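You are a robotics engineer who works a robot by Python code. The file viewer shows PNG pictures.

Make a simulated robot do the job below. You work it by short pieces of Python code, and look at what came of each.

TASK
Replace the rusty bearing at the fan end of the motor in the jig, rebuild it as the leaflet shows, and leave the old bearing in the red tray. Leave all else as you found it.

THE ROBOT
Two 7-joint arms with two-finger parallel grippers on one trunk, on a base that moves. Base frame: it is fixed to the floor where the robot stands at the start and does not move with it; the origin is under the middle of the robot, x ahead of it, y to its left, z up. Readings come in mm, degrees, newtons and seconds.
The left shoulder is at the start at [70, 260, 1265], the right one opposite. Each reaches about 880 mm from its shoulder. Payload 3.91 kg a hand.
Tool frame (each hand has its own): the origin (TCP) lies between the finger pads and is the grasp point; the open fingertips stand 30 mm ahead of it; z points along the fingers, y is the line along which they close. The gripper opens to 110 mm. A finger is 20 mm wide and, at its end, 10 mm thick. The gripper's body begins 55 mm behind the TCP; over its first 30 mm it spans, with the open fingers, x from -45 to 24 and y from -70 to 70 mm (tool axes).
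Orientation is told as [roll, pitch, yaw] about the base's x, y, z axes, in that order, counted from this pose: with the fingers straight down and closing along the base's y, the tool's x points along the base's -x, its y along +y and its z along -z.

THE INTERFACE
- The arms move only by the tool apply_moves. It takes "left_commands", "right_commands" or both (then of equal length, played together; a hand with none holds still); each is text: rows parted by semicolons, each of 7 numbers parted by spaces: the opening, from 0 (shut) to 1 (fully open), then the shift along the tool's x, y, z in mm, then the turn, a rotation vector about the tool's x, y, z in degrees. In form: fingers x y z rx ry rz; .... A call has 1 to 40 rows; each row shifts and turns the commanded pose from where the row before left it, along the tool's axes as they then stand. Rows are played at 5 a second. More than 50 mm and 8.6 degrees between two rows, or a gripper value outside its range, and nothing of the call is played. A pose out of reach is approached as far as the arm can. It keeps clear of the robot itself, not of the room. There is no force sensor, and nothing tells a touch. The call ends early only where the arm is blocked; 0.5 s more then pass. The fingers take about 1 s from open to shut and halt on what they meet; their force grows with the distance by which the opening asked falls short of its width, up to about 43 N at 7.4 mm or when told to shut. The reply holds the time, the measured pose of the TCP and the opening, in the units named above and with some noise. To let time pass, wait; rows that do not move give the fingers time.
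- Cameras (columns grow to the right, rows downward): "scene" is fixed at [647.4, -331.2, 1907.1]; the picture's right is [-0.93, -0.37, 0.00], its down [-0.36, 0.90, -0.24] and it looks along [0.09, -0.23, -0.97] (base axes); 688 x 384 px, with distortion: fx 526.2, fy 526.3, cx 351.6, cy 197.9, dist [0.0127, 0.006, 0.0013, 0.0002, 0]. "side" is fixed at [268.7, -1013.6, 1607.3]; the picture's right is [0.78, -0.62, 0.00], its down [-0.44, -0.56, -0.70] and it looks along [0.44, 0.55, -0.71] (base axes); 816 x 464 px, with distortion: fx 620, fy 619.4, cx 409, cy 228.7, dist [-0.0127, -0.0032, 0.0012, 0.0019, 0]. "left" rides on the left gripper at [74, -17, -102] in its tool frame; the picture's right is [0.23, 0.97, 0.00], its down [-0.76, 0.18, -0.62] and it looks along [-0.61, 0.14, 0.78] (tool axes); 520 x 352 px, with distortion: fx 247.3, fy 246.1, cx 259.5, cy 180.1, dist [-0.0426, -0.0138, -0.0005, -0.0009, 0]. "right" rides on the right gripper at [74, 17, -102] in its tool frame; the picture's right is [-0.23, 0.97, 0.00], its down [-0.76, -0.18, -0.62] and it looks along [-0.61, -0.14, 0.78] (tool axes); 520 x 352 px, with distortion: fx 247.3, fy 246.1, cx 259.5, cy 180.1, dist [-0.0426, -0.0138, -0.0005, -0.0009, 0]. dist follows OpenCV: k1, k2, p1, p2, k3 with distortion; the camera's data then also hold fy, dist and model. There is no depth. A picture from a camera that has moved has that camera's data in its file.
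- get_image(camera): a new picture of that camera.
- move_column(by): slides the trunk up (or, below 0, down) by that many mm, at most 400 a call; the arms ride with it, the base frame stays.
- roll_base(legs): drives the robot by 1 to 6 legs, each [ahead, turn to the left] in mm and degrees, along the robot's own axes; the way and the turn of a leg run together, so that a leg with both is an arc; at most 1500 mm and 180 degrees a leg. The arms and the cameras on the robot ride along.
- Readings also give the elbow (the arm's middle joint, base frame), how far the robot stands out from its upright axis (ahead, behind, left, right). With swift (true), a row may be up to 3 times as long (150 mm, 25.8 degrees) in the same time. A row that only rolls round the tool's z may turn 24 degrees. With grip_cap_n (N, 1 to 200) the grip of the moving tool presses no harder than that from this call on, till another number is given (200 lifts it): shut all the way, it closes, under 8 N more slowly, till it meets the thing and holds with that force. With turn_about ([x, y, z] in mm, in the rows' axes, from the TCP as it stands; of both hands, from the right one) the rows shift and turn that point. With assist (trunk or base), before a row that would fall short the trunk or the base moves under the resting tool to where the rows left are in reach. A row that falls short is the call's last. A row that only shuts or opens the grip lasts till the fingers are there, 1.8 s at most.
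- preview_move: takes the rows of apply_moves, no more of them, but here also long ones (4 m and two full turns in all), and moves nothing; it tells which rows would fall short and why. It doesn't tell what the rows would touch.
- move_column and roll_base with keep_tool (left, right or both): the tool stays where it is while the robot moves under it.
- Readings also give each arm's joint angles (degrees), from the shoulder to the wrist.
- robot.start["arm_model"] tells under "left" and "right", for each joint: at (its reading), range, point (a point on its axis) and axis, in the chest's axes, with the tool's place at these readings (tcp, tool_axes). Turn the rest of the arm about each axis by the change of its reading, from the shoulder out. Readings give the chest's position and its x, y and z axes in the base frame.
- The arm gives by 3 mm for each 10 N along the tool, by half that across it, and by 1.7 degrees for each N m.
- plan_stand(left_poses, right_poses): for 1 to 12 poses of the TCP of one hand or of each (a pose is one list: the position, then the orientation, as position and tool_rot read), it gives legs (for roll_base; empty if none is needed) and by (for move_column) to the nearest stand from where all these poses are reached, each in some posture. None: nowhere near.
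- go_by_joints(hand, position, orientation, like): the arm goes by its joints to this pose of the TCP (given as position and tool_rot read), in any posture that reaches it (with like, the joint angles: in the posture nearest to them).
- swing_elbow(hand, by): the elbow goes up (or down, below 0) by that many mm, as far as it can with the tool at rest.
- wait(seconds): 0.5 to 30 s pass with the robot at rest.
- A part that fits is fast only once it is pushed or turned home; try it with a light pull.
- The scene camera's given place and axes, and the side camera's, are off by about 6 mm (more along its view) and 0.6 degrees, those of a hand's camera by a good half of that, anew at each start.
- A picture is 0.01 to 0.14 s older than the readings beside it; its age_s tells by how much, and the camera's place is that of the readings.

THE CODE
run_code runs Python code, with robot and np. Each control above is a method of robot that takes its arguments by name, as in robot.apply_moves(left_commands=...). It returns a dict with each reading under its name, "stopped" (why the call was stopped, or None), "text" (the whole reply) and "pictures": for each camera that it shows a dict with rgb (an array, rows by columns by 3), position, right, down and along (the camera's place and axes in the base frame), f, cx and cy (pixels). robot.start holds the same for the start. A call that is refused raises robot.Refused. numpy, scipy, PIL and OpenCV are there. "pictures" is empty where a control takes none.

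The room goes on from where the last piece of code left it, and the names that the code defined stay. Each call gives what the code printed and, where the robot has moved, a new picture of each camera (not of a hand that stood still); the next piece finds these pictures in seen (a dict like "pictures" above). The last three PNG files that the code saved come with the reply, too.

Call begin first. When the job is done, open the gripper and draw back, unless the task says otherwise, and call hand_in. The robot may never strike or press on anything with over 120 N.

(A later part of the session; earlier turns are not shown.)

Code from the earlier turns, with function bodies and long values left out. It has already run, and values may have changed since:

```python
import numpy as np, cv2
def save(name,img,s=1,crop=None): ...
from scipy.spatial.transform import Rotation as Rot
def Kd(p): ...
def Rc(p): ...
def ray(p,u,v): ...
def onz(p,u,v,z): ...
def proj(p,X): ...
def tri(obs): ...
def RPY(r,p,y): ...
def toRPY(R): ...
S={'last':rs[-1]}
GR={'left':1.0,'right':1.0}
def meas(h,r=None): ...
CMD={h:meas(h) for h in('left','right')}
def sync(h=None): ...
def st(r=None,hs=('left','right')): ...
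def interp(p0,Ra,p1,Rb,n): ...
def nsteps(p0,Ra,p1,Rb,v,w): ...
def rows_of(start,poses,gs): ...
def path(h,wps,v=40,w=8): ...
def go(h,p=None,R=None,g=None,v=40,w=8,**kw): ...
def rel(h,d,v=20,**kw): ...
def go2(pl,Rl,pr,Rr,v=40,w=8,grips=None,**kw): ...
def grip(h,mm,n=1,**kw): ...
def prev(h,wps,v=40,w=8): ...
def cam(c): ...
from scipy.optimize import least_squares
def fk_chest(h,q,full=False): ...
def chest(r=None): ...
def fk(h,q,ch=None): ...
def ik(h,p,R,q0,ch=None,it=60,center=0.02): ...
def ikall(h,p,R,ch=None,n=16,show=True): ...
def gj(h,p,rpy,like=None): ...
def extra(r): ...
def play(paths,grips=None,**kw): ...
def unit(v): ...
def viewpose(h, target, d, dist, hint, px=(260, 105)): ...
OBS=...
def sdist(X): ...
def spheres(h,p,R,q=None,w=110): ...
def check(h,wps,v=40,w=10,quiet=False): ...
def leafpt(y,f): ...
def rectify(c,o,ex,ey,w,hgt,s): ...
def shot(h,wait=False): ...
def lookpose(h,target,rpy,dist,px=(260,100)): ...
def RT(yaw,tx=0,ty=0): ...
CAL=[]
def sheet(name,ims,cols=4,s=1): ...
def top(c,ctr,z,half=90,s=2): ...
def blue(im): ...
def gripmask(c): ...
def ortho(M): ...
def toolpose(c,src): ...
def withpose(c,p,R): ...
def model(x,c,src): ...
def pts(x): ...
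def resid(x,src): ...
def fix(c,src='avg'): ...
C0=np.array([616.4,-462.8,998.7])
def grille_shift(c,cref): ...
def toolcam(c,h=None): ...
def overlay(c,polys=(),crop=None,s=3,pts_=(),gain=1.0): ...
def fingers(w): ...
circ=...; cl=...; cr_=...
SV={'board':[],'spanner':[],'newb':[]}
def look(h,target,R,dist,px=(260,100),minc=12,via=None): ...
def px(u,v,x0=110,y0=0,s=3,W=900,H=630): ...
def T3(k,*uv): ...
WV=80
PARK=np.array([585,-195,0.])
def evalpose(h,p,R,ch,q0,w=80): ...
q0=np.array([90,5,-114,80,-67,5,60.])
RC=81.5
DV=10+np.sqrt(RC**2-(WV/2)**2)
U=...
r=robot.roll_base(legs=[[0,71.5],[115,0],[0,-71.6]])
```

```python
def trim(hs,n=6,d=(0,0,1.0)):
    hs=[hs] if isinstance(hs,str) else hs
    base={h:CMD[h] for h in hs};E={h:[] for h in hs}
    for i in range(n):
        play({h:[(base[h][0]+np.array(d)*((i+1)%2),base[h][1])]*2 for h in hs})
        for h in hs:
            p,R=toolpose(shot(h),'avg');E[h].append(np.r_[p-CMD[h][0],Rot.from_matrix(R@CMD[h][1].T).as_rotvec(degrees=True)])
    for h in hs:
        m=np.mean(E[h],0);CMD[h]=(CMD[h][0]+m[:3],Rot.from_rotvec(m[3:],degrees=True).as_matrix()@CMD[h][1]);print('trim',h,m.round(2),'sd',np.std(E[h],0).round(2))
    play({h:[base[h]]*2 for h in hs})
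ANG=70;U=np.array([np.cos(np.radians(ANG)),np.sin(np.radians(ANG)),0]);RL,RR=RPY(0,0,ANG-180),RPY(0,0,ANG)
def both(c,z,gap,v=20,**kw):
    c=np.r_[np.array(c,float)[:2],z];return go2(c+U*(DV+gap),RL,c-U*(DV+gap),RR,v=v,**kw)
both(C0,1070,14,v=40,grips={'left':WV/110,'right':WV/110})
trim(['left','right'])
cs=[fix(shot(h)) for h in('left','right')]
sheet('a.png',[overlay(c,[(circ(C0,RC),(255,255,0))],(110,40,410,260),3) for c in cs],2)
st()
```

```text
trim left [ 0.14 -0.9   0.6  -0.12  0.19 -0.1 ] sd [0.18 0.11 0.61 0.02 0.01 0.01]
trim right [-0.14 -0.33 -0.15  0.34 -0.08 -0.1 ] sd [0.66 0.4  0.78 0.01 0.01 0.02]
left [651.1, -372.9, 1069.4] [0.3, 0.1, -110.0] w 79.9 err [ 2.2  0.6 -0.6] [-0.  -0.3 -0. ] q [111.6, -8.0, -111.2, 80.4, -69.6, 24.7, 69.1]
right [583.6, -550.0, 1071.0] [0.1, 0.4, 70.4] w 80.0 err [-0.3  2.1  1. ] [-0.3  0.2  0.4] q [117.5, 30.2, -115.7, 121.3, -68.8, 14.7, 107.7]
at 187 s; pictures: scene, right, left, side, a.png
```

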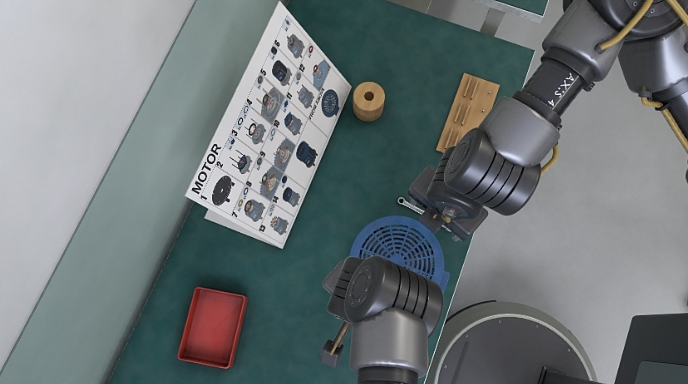

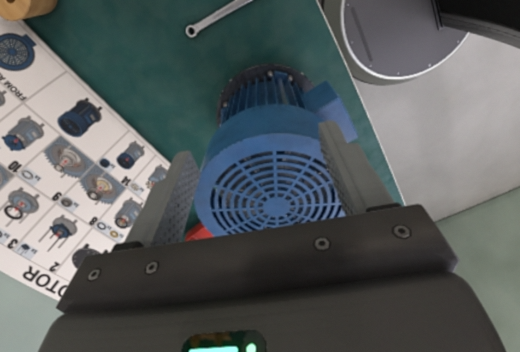

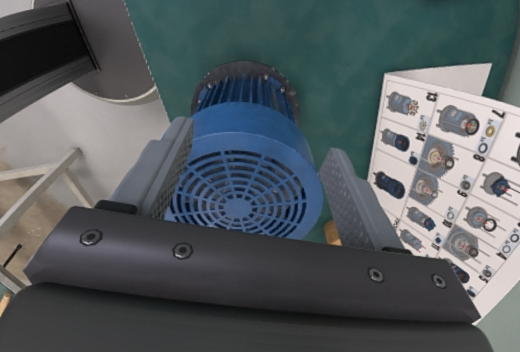

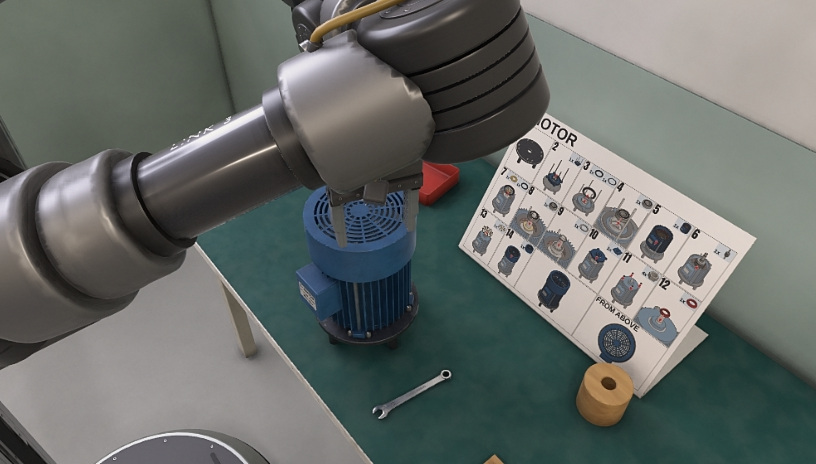

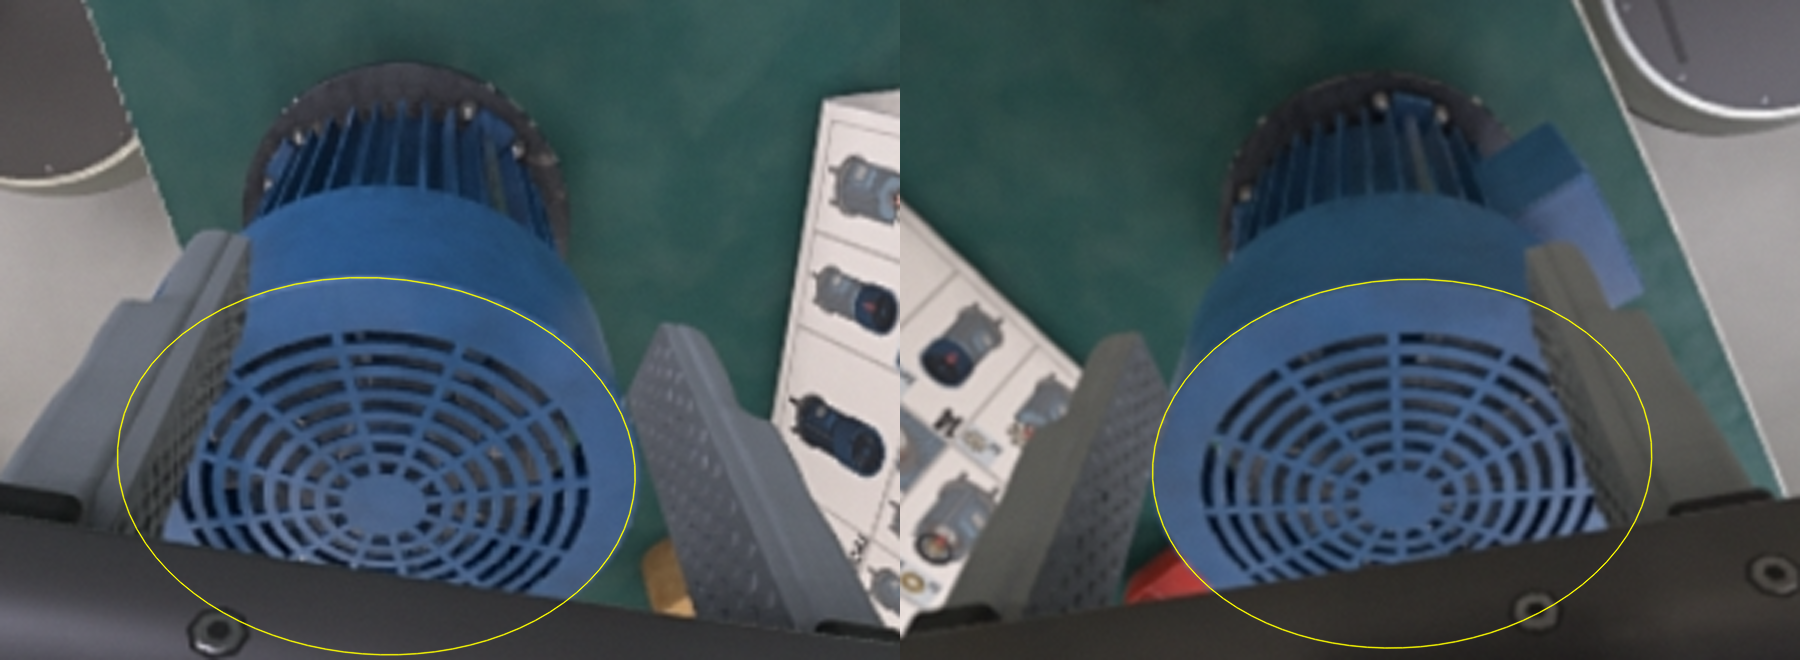

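```python
def trim(hs,n=10,a=4,b=2.5):
    hs=[hs] if isinstance(hs,str) else hs
    base={h:CMD[h] for h in hs};E={h:[] for h in hs}
    for i in range(n):
        s_=(-1)**i
        play({h:[(base[h][0]+s_*a*np.ones(3),Rot.from_rotvec(s_*b*np.ones(3)/1.73,degrees=True).as_matrix()@base[h][1])]*2 for h in hs})
        for h in hs:
            p,R=toolpose(shot(h),'avg');E[h].append(np.r_[p-CMD[h][0],Rot.from_matrix(R@CMD[h][1].T).as_rotvec(degrees=True)])
    for h in hs:
        m=np.mean(E[h],0);CMD[h]=(CMD[h][0]+m[:3],Rot.from_rotvec(m[3:],degrees=True).as_matrix()@CMD[h][1]);print('trim',h,m.round(2),'sd',np.std(E[h],0).round(2))
    play({h:[base[h]]*2 for h in hs})
trim(['left','right'])
def prev2(wl,wr):
    a=path('left',wl,150,25);b=path('right',wr,150,25)
    r=robot.preview_move(left_commands='; '.join(rows_of(CMD['left'],a,[GR['left']]*len(a))),right_commands='; '.join(rows_of(CMD['right'],b,[GR['right']]*len(b))));print(r['text'])
PARK=np.array([590,-175,0.])
W_=[(C0,978,14),(C0,978,-4),(C0,1065,-4),(PARK,1065,-4),(PARK,781,-4),(PARK,781,14),(PARK,1000,14)]
prev2([(np.r_[c[:2],z]+U*(DV+g),RL) for c,z,g in W_],[(np.r_[c[:2],z]-U*(DV+g),RR) for c,z,g in W_])
both(C0,978,12)
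cs=[fix(shot(h)) for h in('left','right')]
sheet('a.png',[overlay(c,[(circ(C0,RC),(255,255,0)),(circ(C0,RC,935.5),(255,255,0))],(110,40,410,260),3) for c in cs],2)
st()
```

```text
trim left [ 1.3   0.8  -0.14  0.05 -0.25  0.19] sd [0.79 0.5  0.59 0.13 0.12 0.14]
trim right [-0.04  0.28  0.24 -0.24  0.15  0.2 ] sd [0.56 0.41 0.47 0.16 0.19 0.15]
every row is in reach
left [647.5, -375.2, 977.7] [0.0, 0.0, -110.0] w 79.9 err [-0.7  0.2 -0.3] [ 0.  0. -0.] q [102.3, -9.6, -116.3, 78.7, -64.2, 17.2, 69.7]
right [584.6, -550.4, 976.4] [0.0, 0.1, 70.0] w 80.0 err [ 0.  -0.2 -1.6] [-0.1  0.   0. ] q [106.5, 28.6, -120.7, 118.6, -63.6, 2.4, 106.4]
at 198 s; pictures: scene, right, left, side, a.png
```

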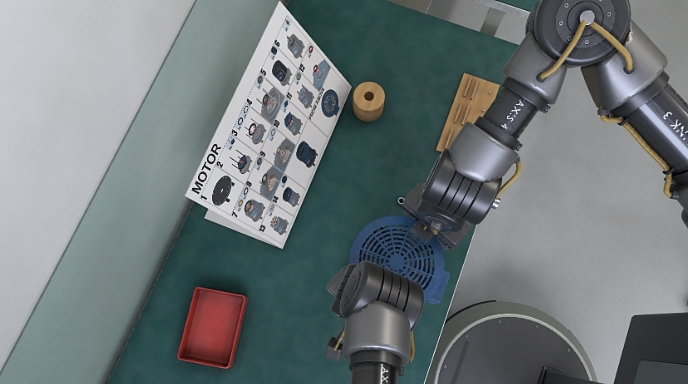

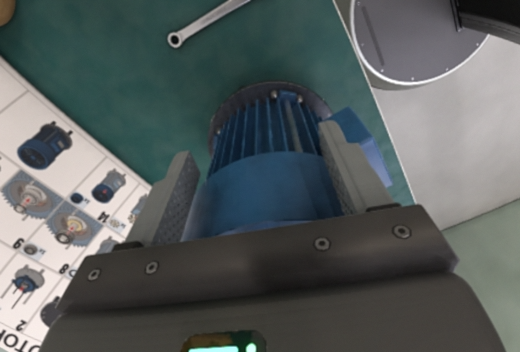

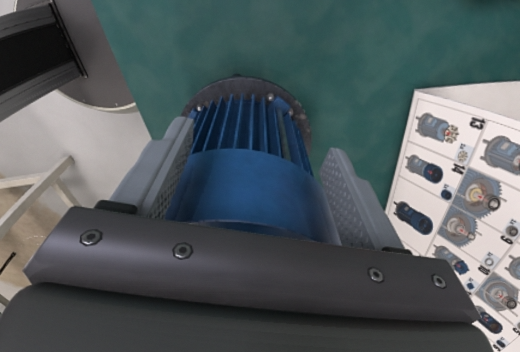

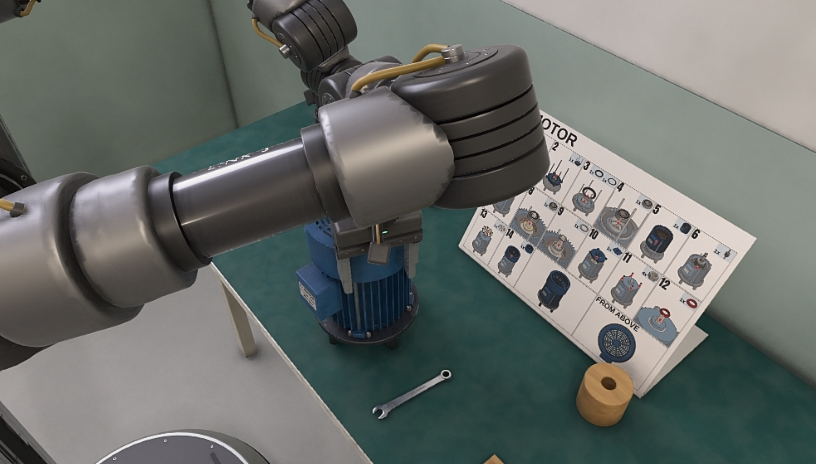

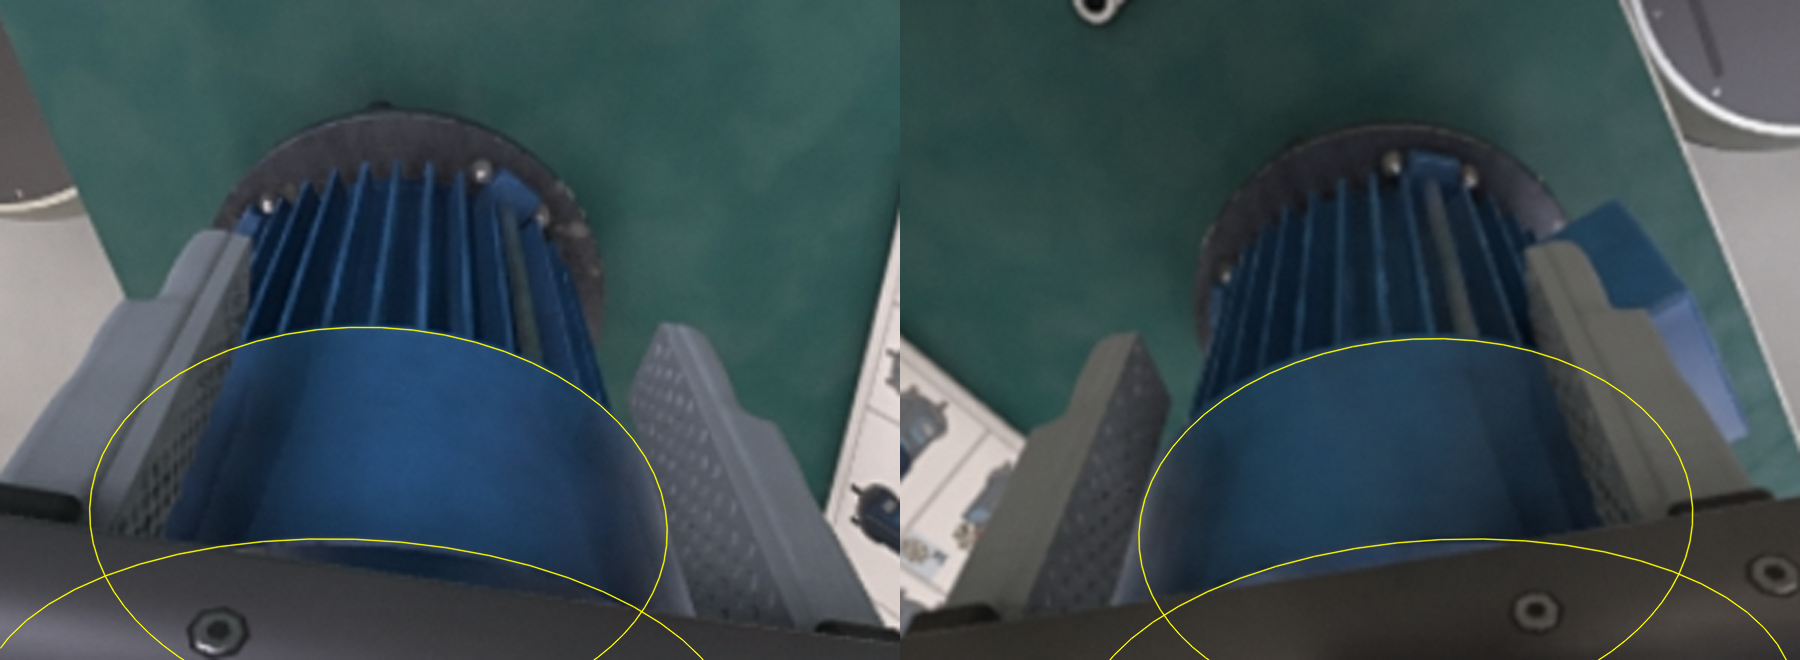

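```python
def dev(h,c=None):
    c=c or shot(h);p,R=toolpose(c,'avg');return p-CMD[h][0],Rot.from_matrix(R@CMD[h][1].T).as_rotvec(degrees=True)
def sq():
    o=[]
    for h,s_ in(('left',1),('right',-1)):
        e,r=dev(h);o.append('%s out %.1f side %.1f z %.1f rot %s w %.1f'%(h,s_*e@U,e@np.cross([0,0,1],U),e[2],r.round(1),S['last'][h+'_width']))
    print(' | '.join(o))
for g in(3,1,-1,-3,-5):
    both(C0,978,g,v=3);print(g,end=' ');sq()
```

```text
3 left out -1.4 side 0.0 z -0.6 rot [-0.  -0.1  0. ] w 79.9 | right out -0.3 side -1.1 z 0.1 rot [-0.1 -0.  -0. ] w 80.0
1 left out -0.1 side 1.4 z -0.5 rot [-0.  -0.1 -0. ] w 79.9 | right out -0.4 side -1.1 z -1.0 rot [-0.1  0.  -0. ] w 80.0
-1 left out 1.0 side -0.1 z -1.1 rot [-0.  -0.1  0.2] w 80.0 | right out 1.1 side 0.2 z -0.1 rot [-0.   0.1 -0.1] w 80.0
-3 left out 2.9 side -0.1 z -1.1 rot [ 0.1 -0.2  0.2] w 80.2 | right out 3.0 side 0.3 z -0.2 rot [-0.   0.  -0.2] w 80.1
-5 left out 4.9 side -0.2 z -1.1 rot [ 0.1 -0.1  0.2] w 80.3 | right out 5.0 side 0.3 z -0.2 rot [-0.1  0.1 -0.2] w 80.2
at 201 s; pictures: scene, right, left, side
```

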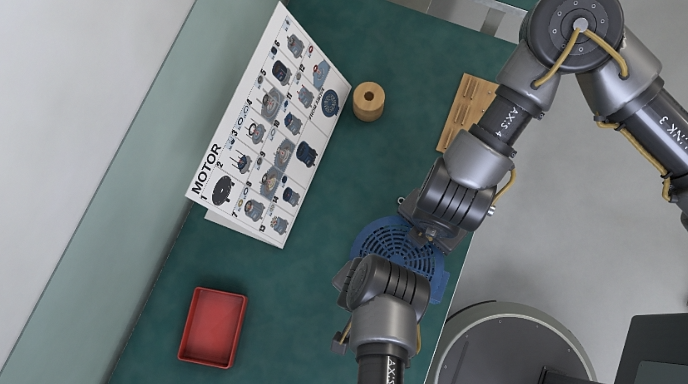

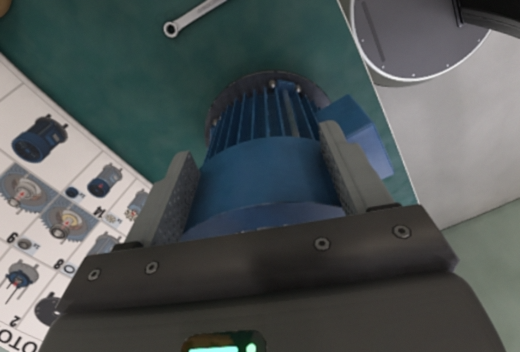

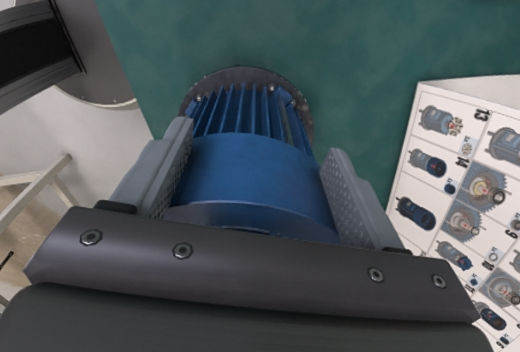

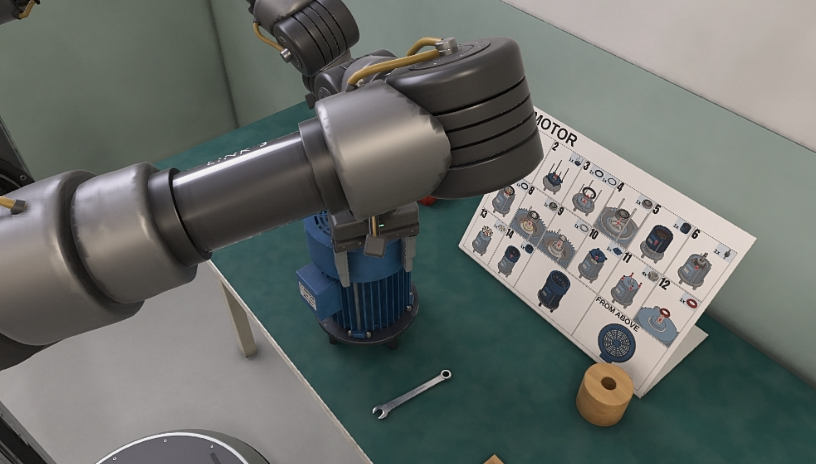

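```python
ims=[shot('left')['rgb']]
for z in(980,982,985,988,992):
    both(C0,z,-5,v=2);print(z,end=' ');sq()
ims.append(shot('left')['rgb'])
sheet('a.png',[cv2.resize(i[40:240,130:390],None,fx=3,fy=3,interpolation=cv2.INTER_CUBIC) for i in ims],2)
```

```text
980 left out 4.8 side -0.2 z -3.1 rot [ 0.1 -0.1  0.1] w 80.3 | right out 4.9 side 0.3 z -2.1 rot [-0.1  0.1 -0.2] w 80.5
982 left out 4.4 side 1.0 z -0.7 rot [ 0.1 -0.1  0.1] w 80.6 | right out 4.1 side -0.0 z -1.1 rot [-0.1 -0.  -0.2] w 80.6
985 left out 4.3 side 0.4 z -0.8 rot [ 0.1 -0.2  0.2] w 80.5 | right out 4.3 side 0.7 z -1.5 rot [-0.   0.  -0.2] w 80.6
988 left out 3.8 side -0.2 z -2.1 rot [ 0.1 -0.2  0.1] w 80.6 | right out 4.5 side -0.2 z -1.7 rot [-0.2  0.1 -0.3] w 80.6
992 left out 5.7 side 0.4 z -0.9 rot [ 0.2 -0.1  0.1] w 80.6 | right out 4.7 side 0.1 z -2.2 rot [-0.1  0.1 -0.1] w 80.6
at 204 s; pictures: scene, right, left, side, a.png
```

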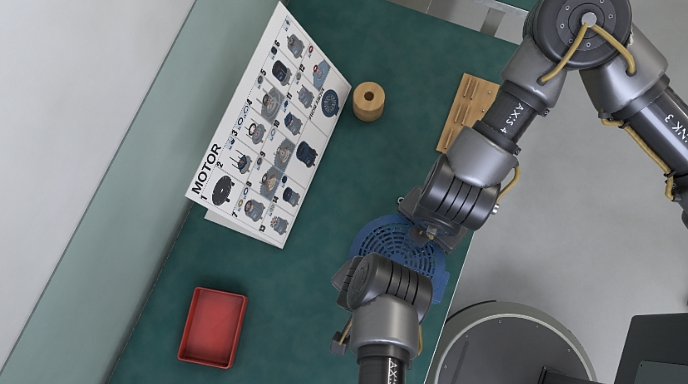

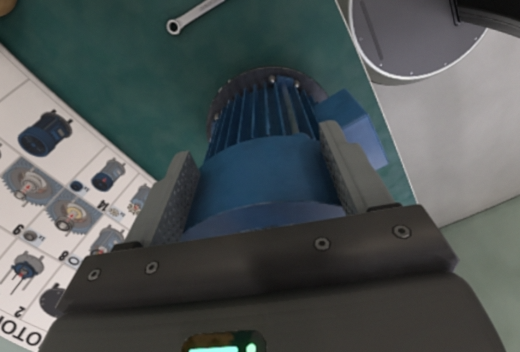

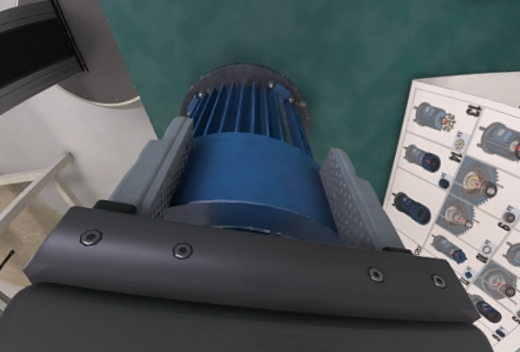

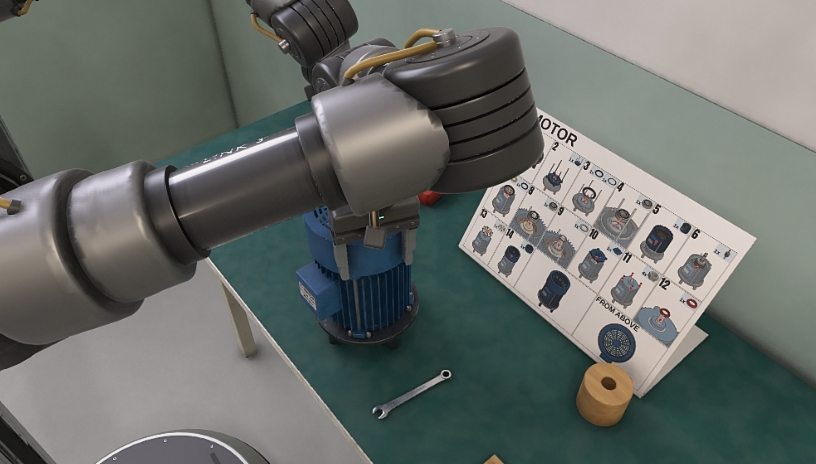

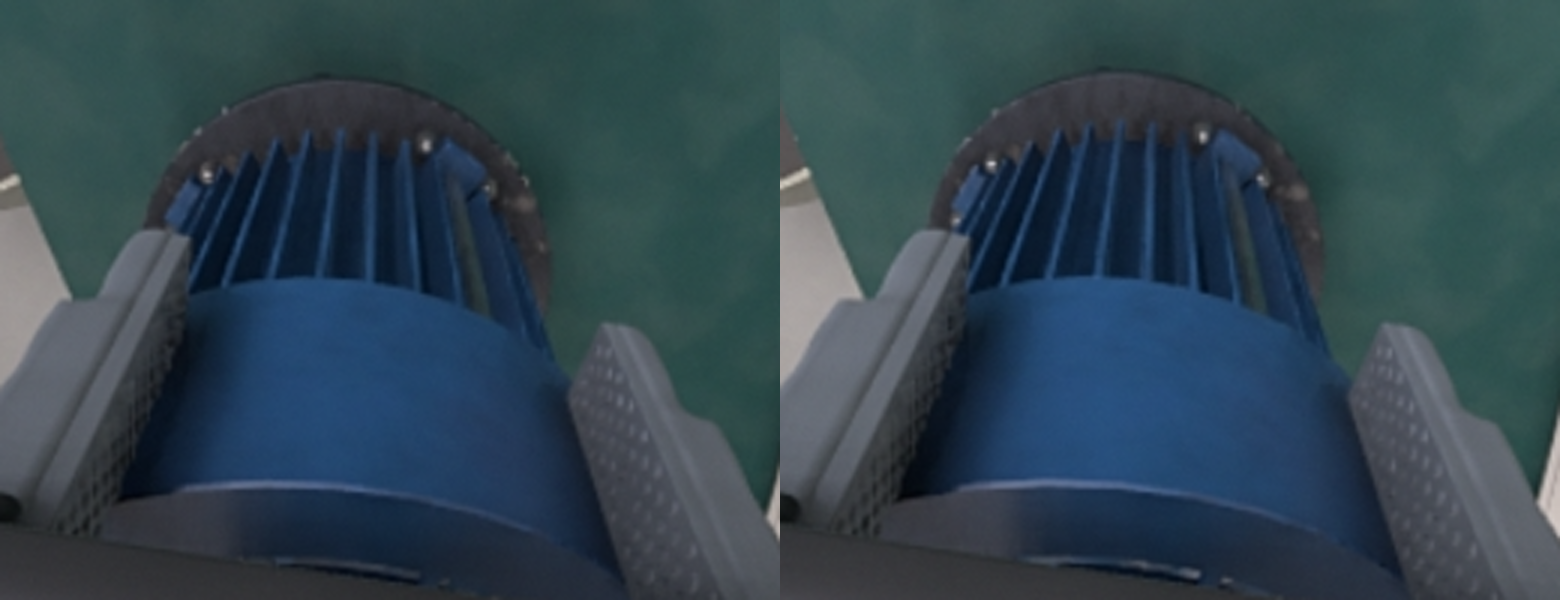

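```python
both(C0,1010,-5,v=4);sq()
both(C0,1068,-5,v=8);sq()
both(PARK,1068,-5,v=12);sq()
both(PARK,830,-5,v=12);sq();st()
```

```text
left out 5.5 side -1.3 z -1.0 rot [ 0.1 -0.2  0.1] w 80.6 | right out 3.3 side -0.1 z -1.6 rot [-0.1  0.1 -0.2] w 80.6
left out 4.8 side -1.1 z -1.6 rot [ 0.1 -0.2  0.2] w 80.6 | right out 5.5 side -0.4 z -1.6 rot [-0.1  0.  -0.2] w 80.6
left out 6.6 side 0.6 z -1.7 rot [-0.2 -0.3  0.4] w 80.5 | right out 2.1 side -1.5 z -2.5 rot [-0.2  0.4 -0.1] w 80.6
left out 5.8 side -0.3 z -2.1 rot [ 0.1 -0.2  0.2] w 80.6 | right out 4.0 side 0.0 z -1.8 rot [-0.1  0.3 -0.1] w 80.6
left [619.2, -98.2, 828.7] [0.1, 0.2, -109.8] w 80.6 err [ 3.2  5.4 -1.3] [ 0.2 -0.2  0.2] q [86.8, 28.2, -123.4, 98.5, -55.7, -7.9, 49.3]
right [562.6, -250.2, 828.5] [0.2, 0.2, 69.8] w 80.6 err [-1.4 -3.8 -1.5] [-0.1  0.3 -0.2] q [82.2, -17.7, -119.2, 74.4, -62.4, 0.0, 113.8]
at 218 s; pictures: scene, right, left, side
```

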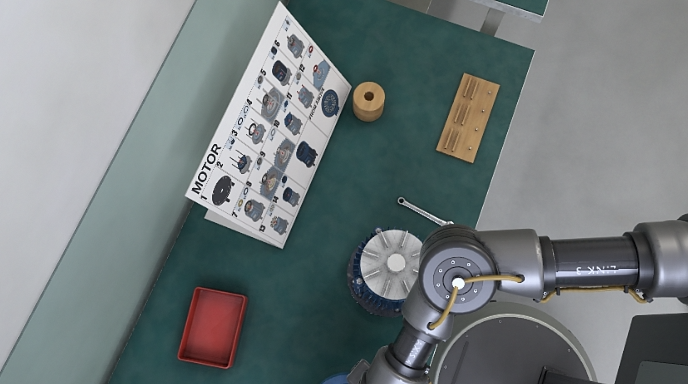

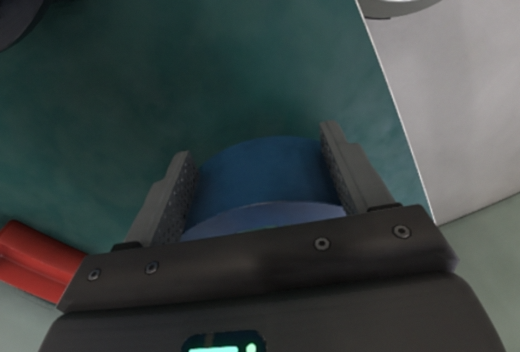

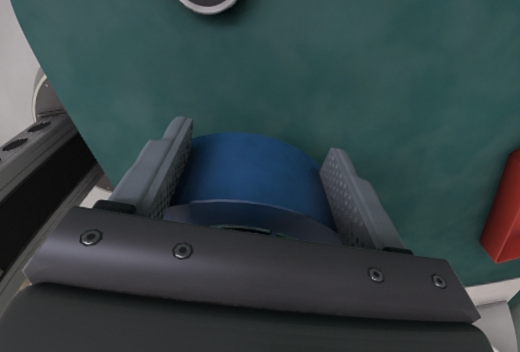

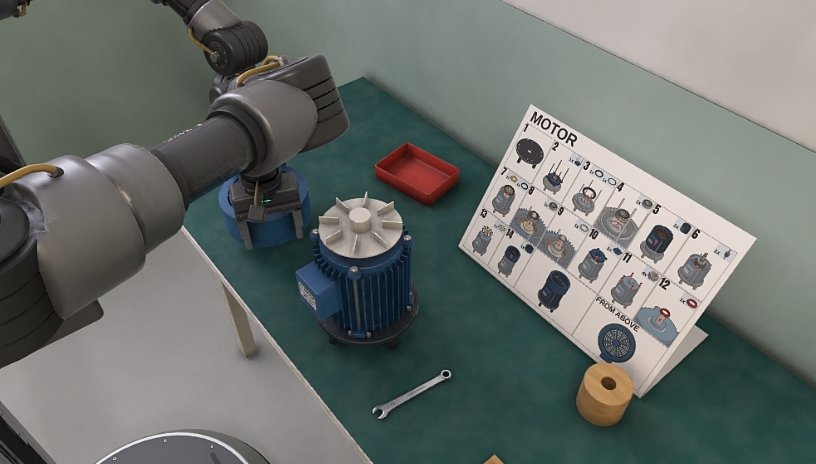

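```python
both(PARK,790,-5,v=8);sq()
for z in(785,783,781,779.5):
    both(PARK,z,-5,v=2);print(z,end=' ');sq()
both(PARK,780.5,-2,v=1.5);both(PARK,781,3,v=2);sq();both(PARK,781,12,v=5)
both(PARK,880,12,v=25)
cs=[fix(shot(h)) for h in('left','right')]
sheet('a.png',[overlay(c,[(circ(PARK,RC,802),(255,255,0)),(circ(PARK,RC,739),(255,255,0))],(110,40,410,260),3) for c in cs],2)
both(PARK,1080,14,v=35)
OBS['cowl']=('cyl',590,-175,82,803);OBS['motor']=('cyl',616.4,-462.8,80,992)
```

```text
left out 5.8 side -0.9 z -1.0 rot [ 0.3 -0.2  0.3] w 80.6 | right out 3.5 side -0.2 z -2.3 rot [-0.1  0.2  0.1] w 80.6
785 left out 5.8 side -0.3 z -0.9 rot [ 0.3 -0.3  0.3] w 80.6 | right out 3.7 side -1.3 z -2.9 rot [-0.   0.1  0. ] w 80.6
783 left out 6.2 side -0.5 z 0.0 rot [ 0.2 -0.1  0.3] w 80.6 | right out 3.5 side -1.4 z -1.3 rot [0.  0.1 0. ] w 80.6
781 left out 5.7 side -0.0 z 1.7 rot [ 0.1 -0.1  0.3] w 80.5 | right out 2.8 side -1.4 z -0.4 rot [-0.   0.2  0. ] w 80.5
779.5 left out 5.6 side 0.1 z 3.2 rot [ 0.1 -0.1  0.2] w 80.5 | right out 3.1 side -0.9 z 0.5 rot [-0.1  0.1 -0. ] w 80.6
left out -0.1 side -0.3 z -0.8 rot [ 0.  -0.1 -0. ] w 80.3 | right out -1.0 side -1.5 z -1.6 rot [-0.1  0.1 -0.1] w 80.0
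at 228 s; pictures: scene, right, left, side, a.png
```

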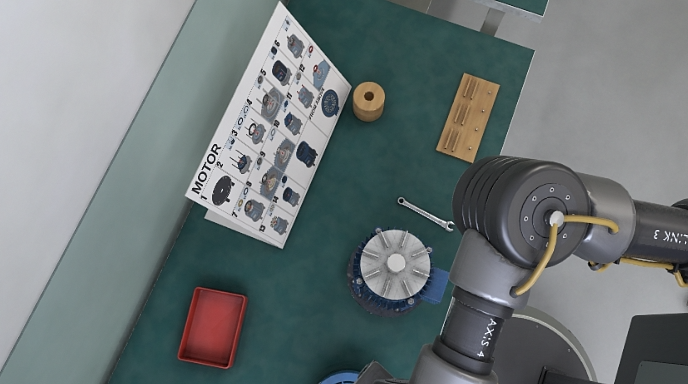

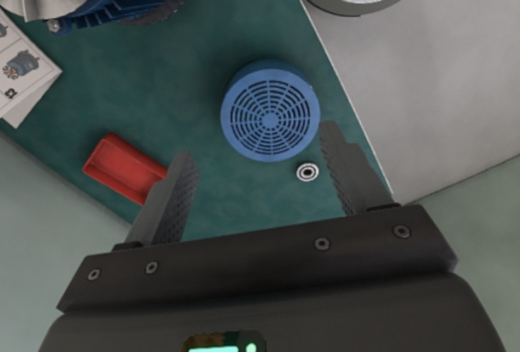

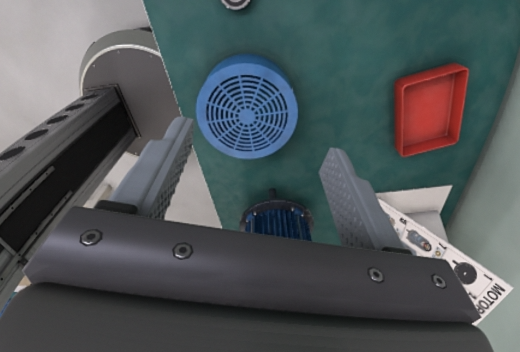

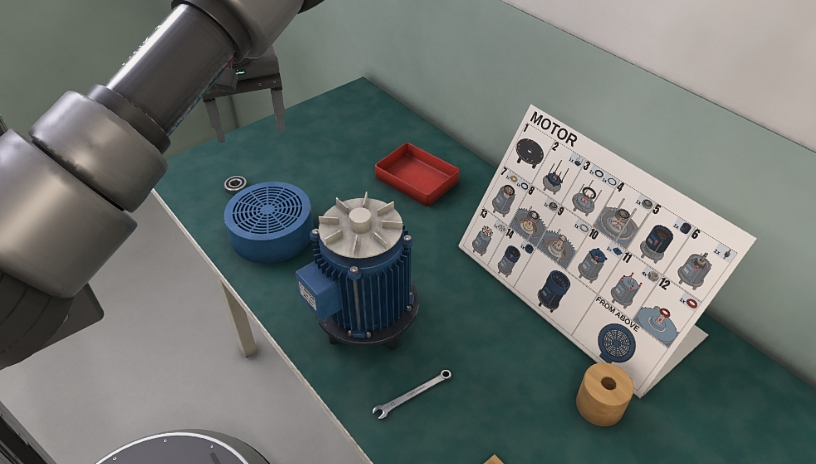

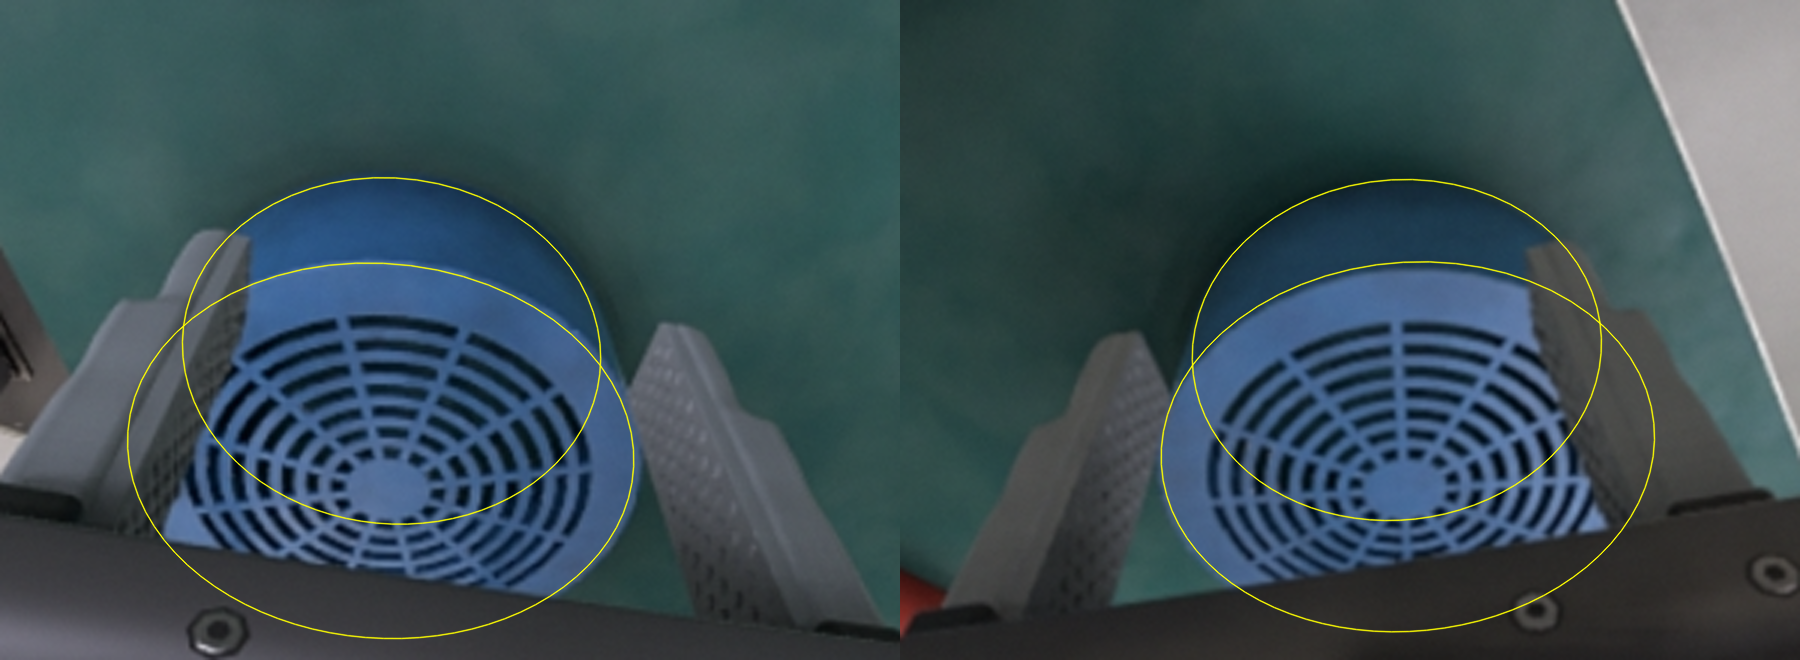

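```python
go('left',[600,-60,1080],[0,0,180])
go('right',[600,-500,1100],[0,0,120])
M=np.array([616.4,-462.8,0])
def at(z,dx=0,dy=0): return M+[dx,dy,z]
FV=[]
for R,d in((RT(180,0,18),175),(RT(90,0,-15),185),(RT(-110,0,-15),185)):
    c=look('right',at(988),R,d); FV+=[c] if c else []
go('right',[600,-660,1100],[0,0,180])
p,R=viewpose('left',at(965),[0.0,-1,-0.1],230,[0,0,-1],(260,130)); a=check('left',[(p,R)])
if a[0]<2 and min(a[2].values())>12: go('left',p,R); FV.append(fix(shot('left',True)))
sheet('a.png',[overlay(c,[],(110,0,410,210),3,gain=1.2) for c in FV],2)
```

```text
left end [ 621. -361.  996.] [ -7. -58. -90.] ikerr 0.0 margin 15 q [ 69.  27. -81.  99. -42.  12.  64.] {'motor': 2, 'tbox': 81, 'block': 448, 'tray': 272, 'cowl': 151, 'table': 215, 'leaf': 277}
at 247 s; pictures: scene, right, left, side, a.png
```

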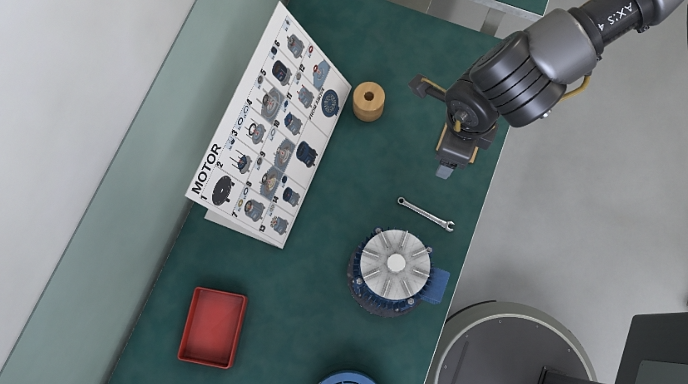

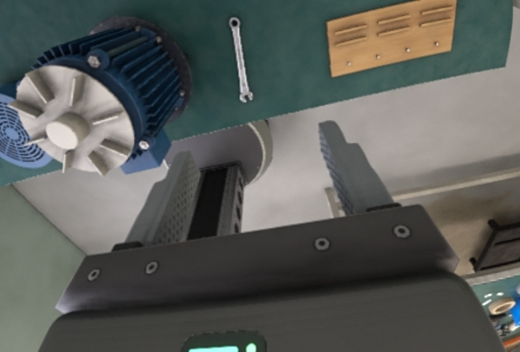

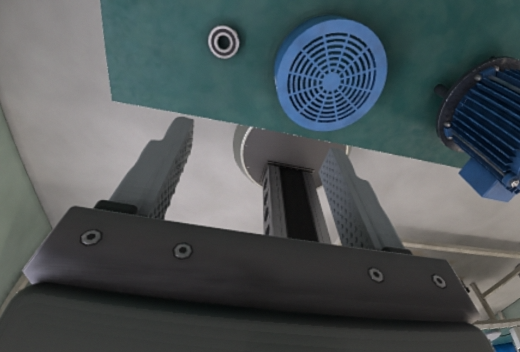

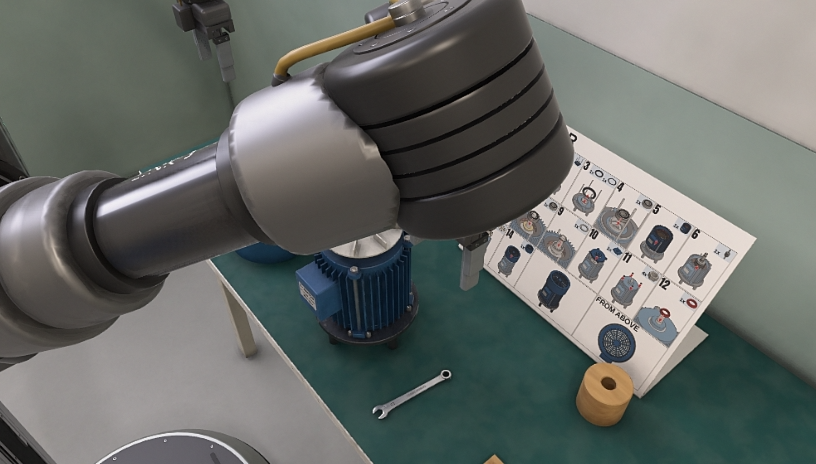

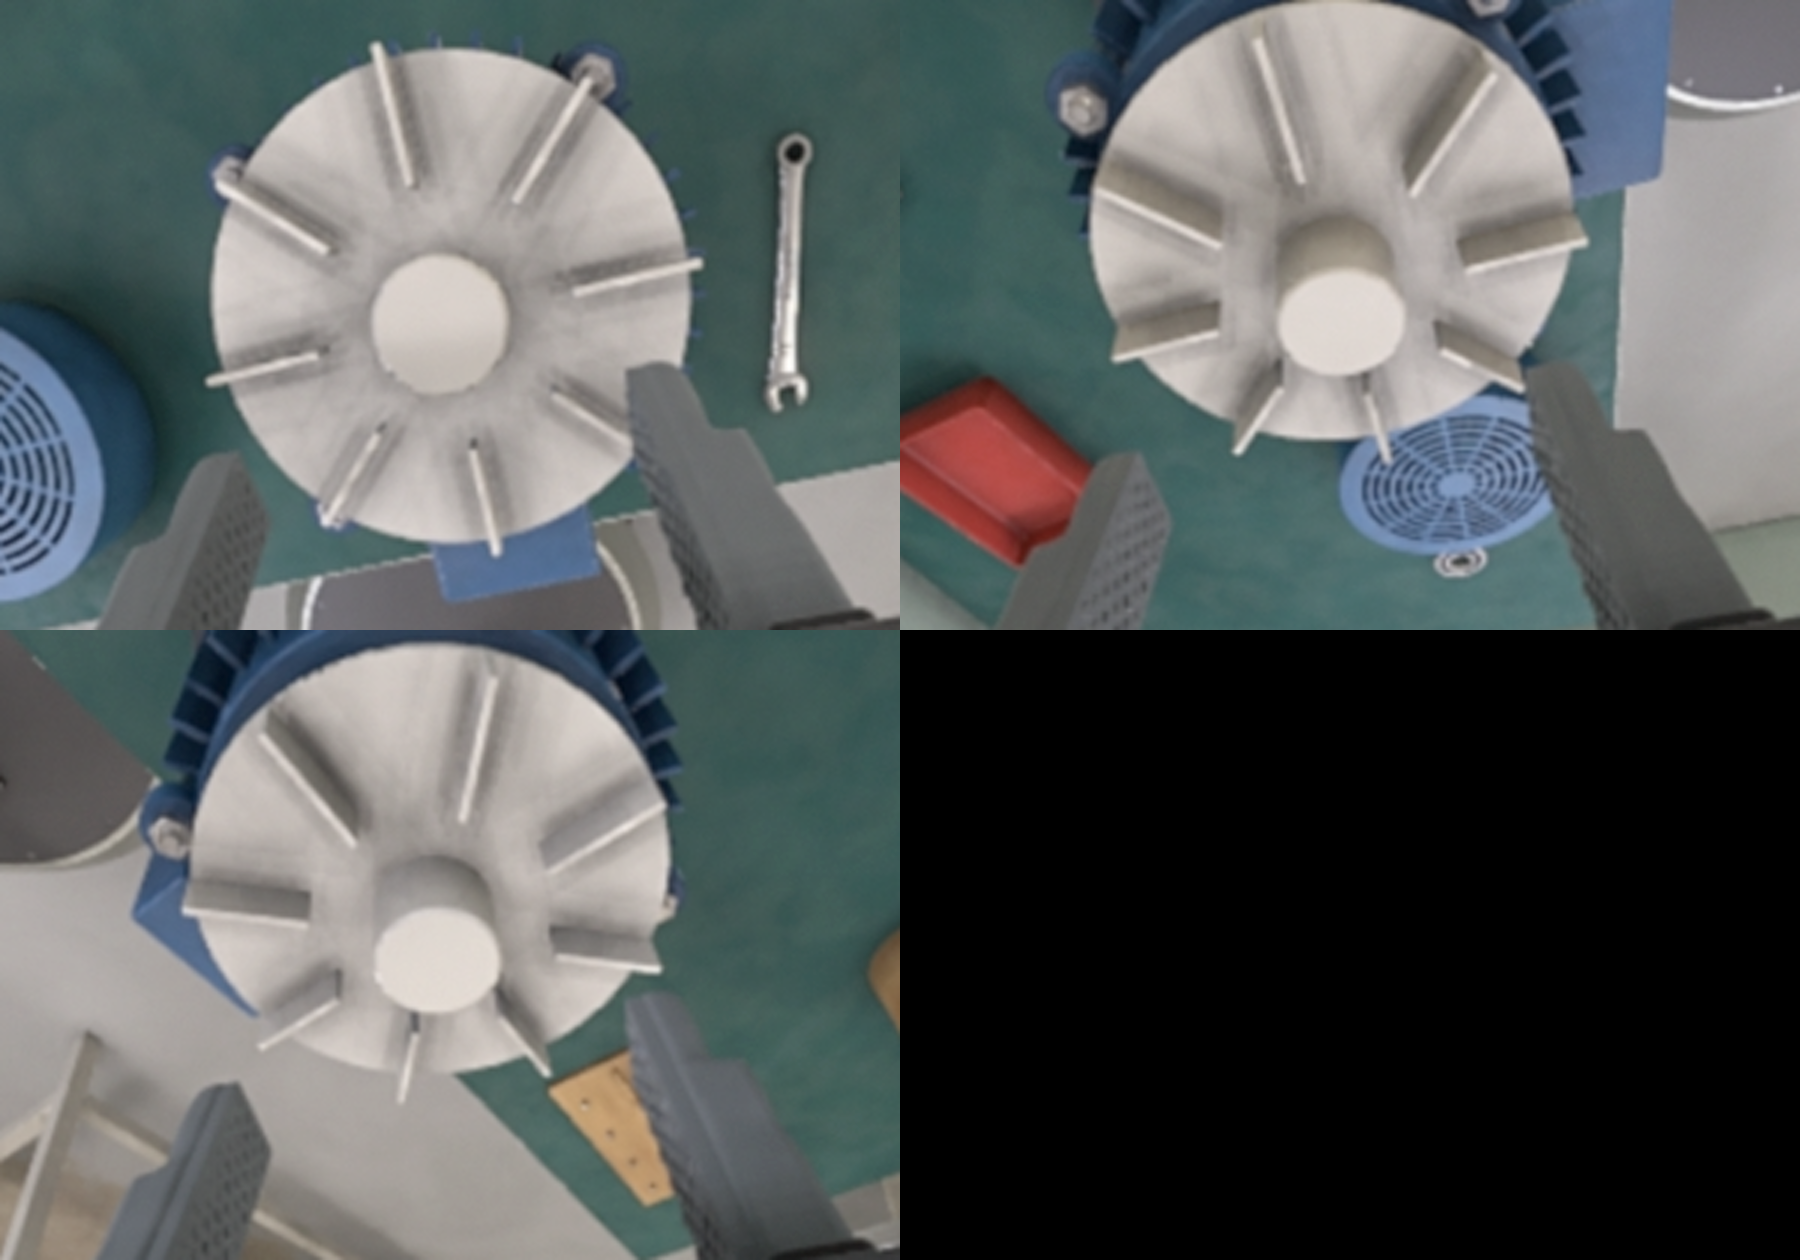

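```python
from scipy.ndimage import map_coordinates,gaussian_filter1d
def gray(c): return c['rgb'].astype('f4').mean(2)
def onzs(c,uv,z):
    K,d=Kd(c);n=cv2.undistortPointsIter(np.array(uv,float).reshape(-1,1,2),K,d,None,None,(3,50,1e-9))[:,0]
    r=np.c_[n,np.ones(len(n))]@Rc(c).T;o=np.array(c['position'],float);return o+r*((z-o[2])/r[:,2])[:,None]
def edges(c,ctr,r,win=2.5,sign=0,ang=None,chan=None,thr=3):
    g=gray(c) if chan is None else chan(c['rgb'].astype('f4'))
    ang=np.radians(np.arange(0,360,6) if ang is None else np.array(ang));ds=np.arange(-win-1,win+1.001,0.1)
    X=np.stack([ctr[0]+np.outer(np.cos(ang),r+ds),ctr[1]+np.outer(np.sin(ang),r+ds),np.full((len(ang),len(ds)),ctr[2])],-1)
    uv=proj(c,X.reshape(-1,3)).reshape(len(ang),len(ds),2)
    pr=map_coordinates(g,[uv[...,1],uv[...,0]],order=3,mode='nearest');gr=gaussian_filter1d(pr,2,axis=1,order=1)*10
    gr=np.abs(gr) if sign==0 else gr*sign;out=[]
    for i in range(len(ang)):
        j=10+np.argmax(gr[i,10:-10])
        if gr[i,j]>thr and 10<j<len(ds)-11 and 1<uv[i,j,0]<g.shape[1]-2 and 1<uv[i,j,1]<g.shape[0]-2: out.append(uv[i,j])
    return np.array(out).reshape(-1,2)
def fitcirc(cs,ctr,r,free='xyzr',win=2.5,it=2,angs=None,**kw):
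    cs=cs if isinstance(cs,list) else [cs];x=np.r_[np.array(ctr,float),r];idx=['xyzr'.index(k) for k in free]
    for k in range(it):
        E=[edges(c,x[:3],x[3],win if k==0 else min(win,1.2),ang=None if angs is None else angs[i],**kw) for i,c in enumerate(cs)]
        def f(v):
            y=x.copy();y[idx]=v
            return np.concatenate([np.linalg.norm(onzs(c,e,y[2])[:,:2]-y[:2],axis=1)-y[3] for c,e in zip(cs,E) if len(e)])
        s=least_squares(f,x[idx],loss='cauchy',f_scale=0.25);x[idx]=s.x
    return x.round(2),round(float(np.median(np.abs(s.fun))),2),len(s.fun)
SV['fan']=FV
print(T3('fan',(441,324),(1341,323),(438,961)),'blade in',T3('fan',(412,185),(1218,246),(557,957)),T3('fan',(517,201),(1302,182),(463,820)))
hub,_=T3('fan',(441,324),(1341,323),(438,961))
print(fitcirc(FV,hub,14.5,sign=-1));print(fitcirc(FV,[hub[0],hub[1],966],57,sign=-1,win=4))
p,R=viewpose('left',at(965),[0.0,-1,-0.05],260,[0,0,-1],(260,130)); a=check('left',[(p,R)])
if a[0]<2 and min(a[2].values())>12: go('left',p,R); cF=fix(shot('left',True)); save('a.png',overlay(cF,[],(170,70,350,200),7,gain=1.3)[::-1,::-1])
```

```text
(array([ 617. , -463.4,  989.5]), [0.0, 0.2, 0.2]) blade in (array([ 643.4, -476.3,  984.5]), [13.7, 10.4, 5.8]) (array([ 631.5, -475.2,  926.7]), [17.4, 9.8, 8.8])
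(array([ 616.8 , -463.2 ,  990.27,   15.55]), 0.2, 180)
(array([ 617.08, -465.2 ,  966.07,   56.92]), 0.01, 6)
left end [ 621. -329.  992.] [ -7. -61. -90.] ikerr 0.0 margin 15 q [ 67.  32. -80. 100. -40.  15.  61.] {'motor': 30, 'tbox': 98, 'block': 474, 'tray': 265, 'cowl': 141, 'table': 205, 'leaf': 282}
at 251 s; pictures: scene, left, side, a.png
```

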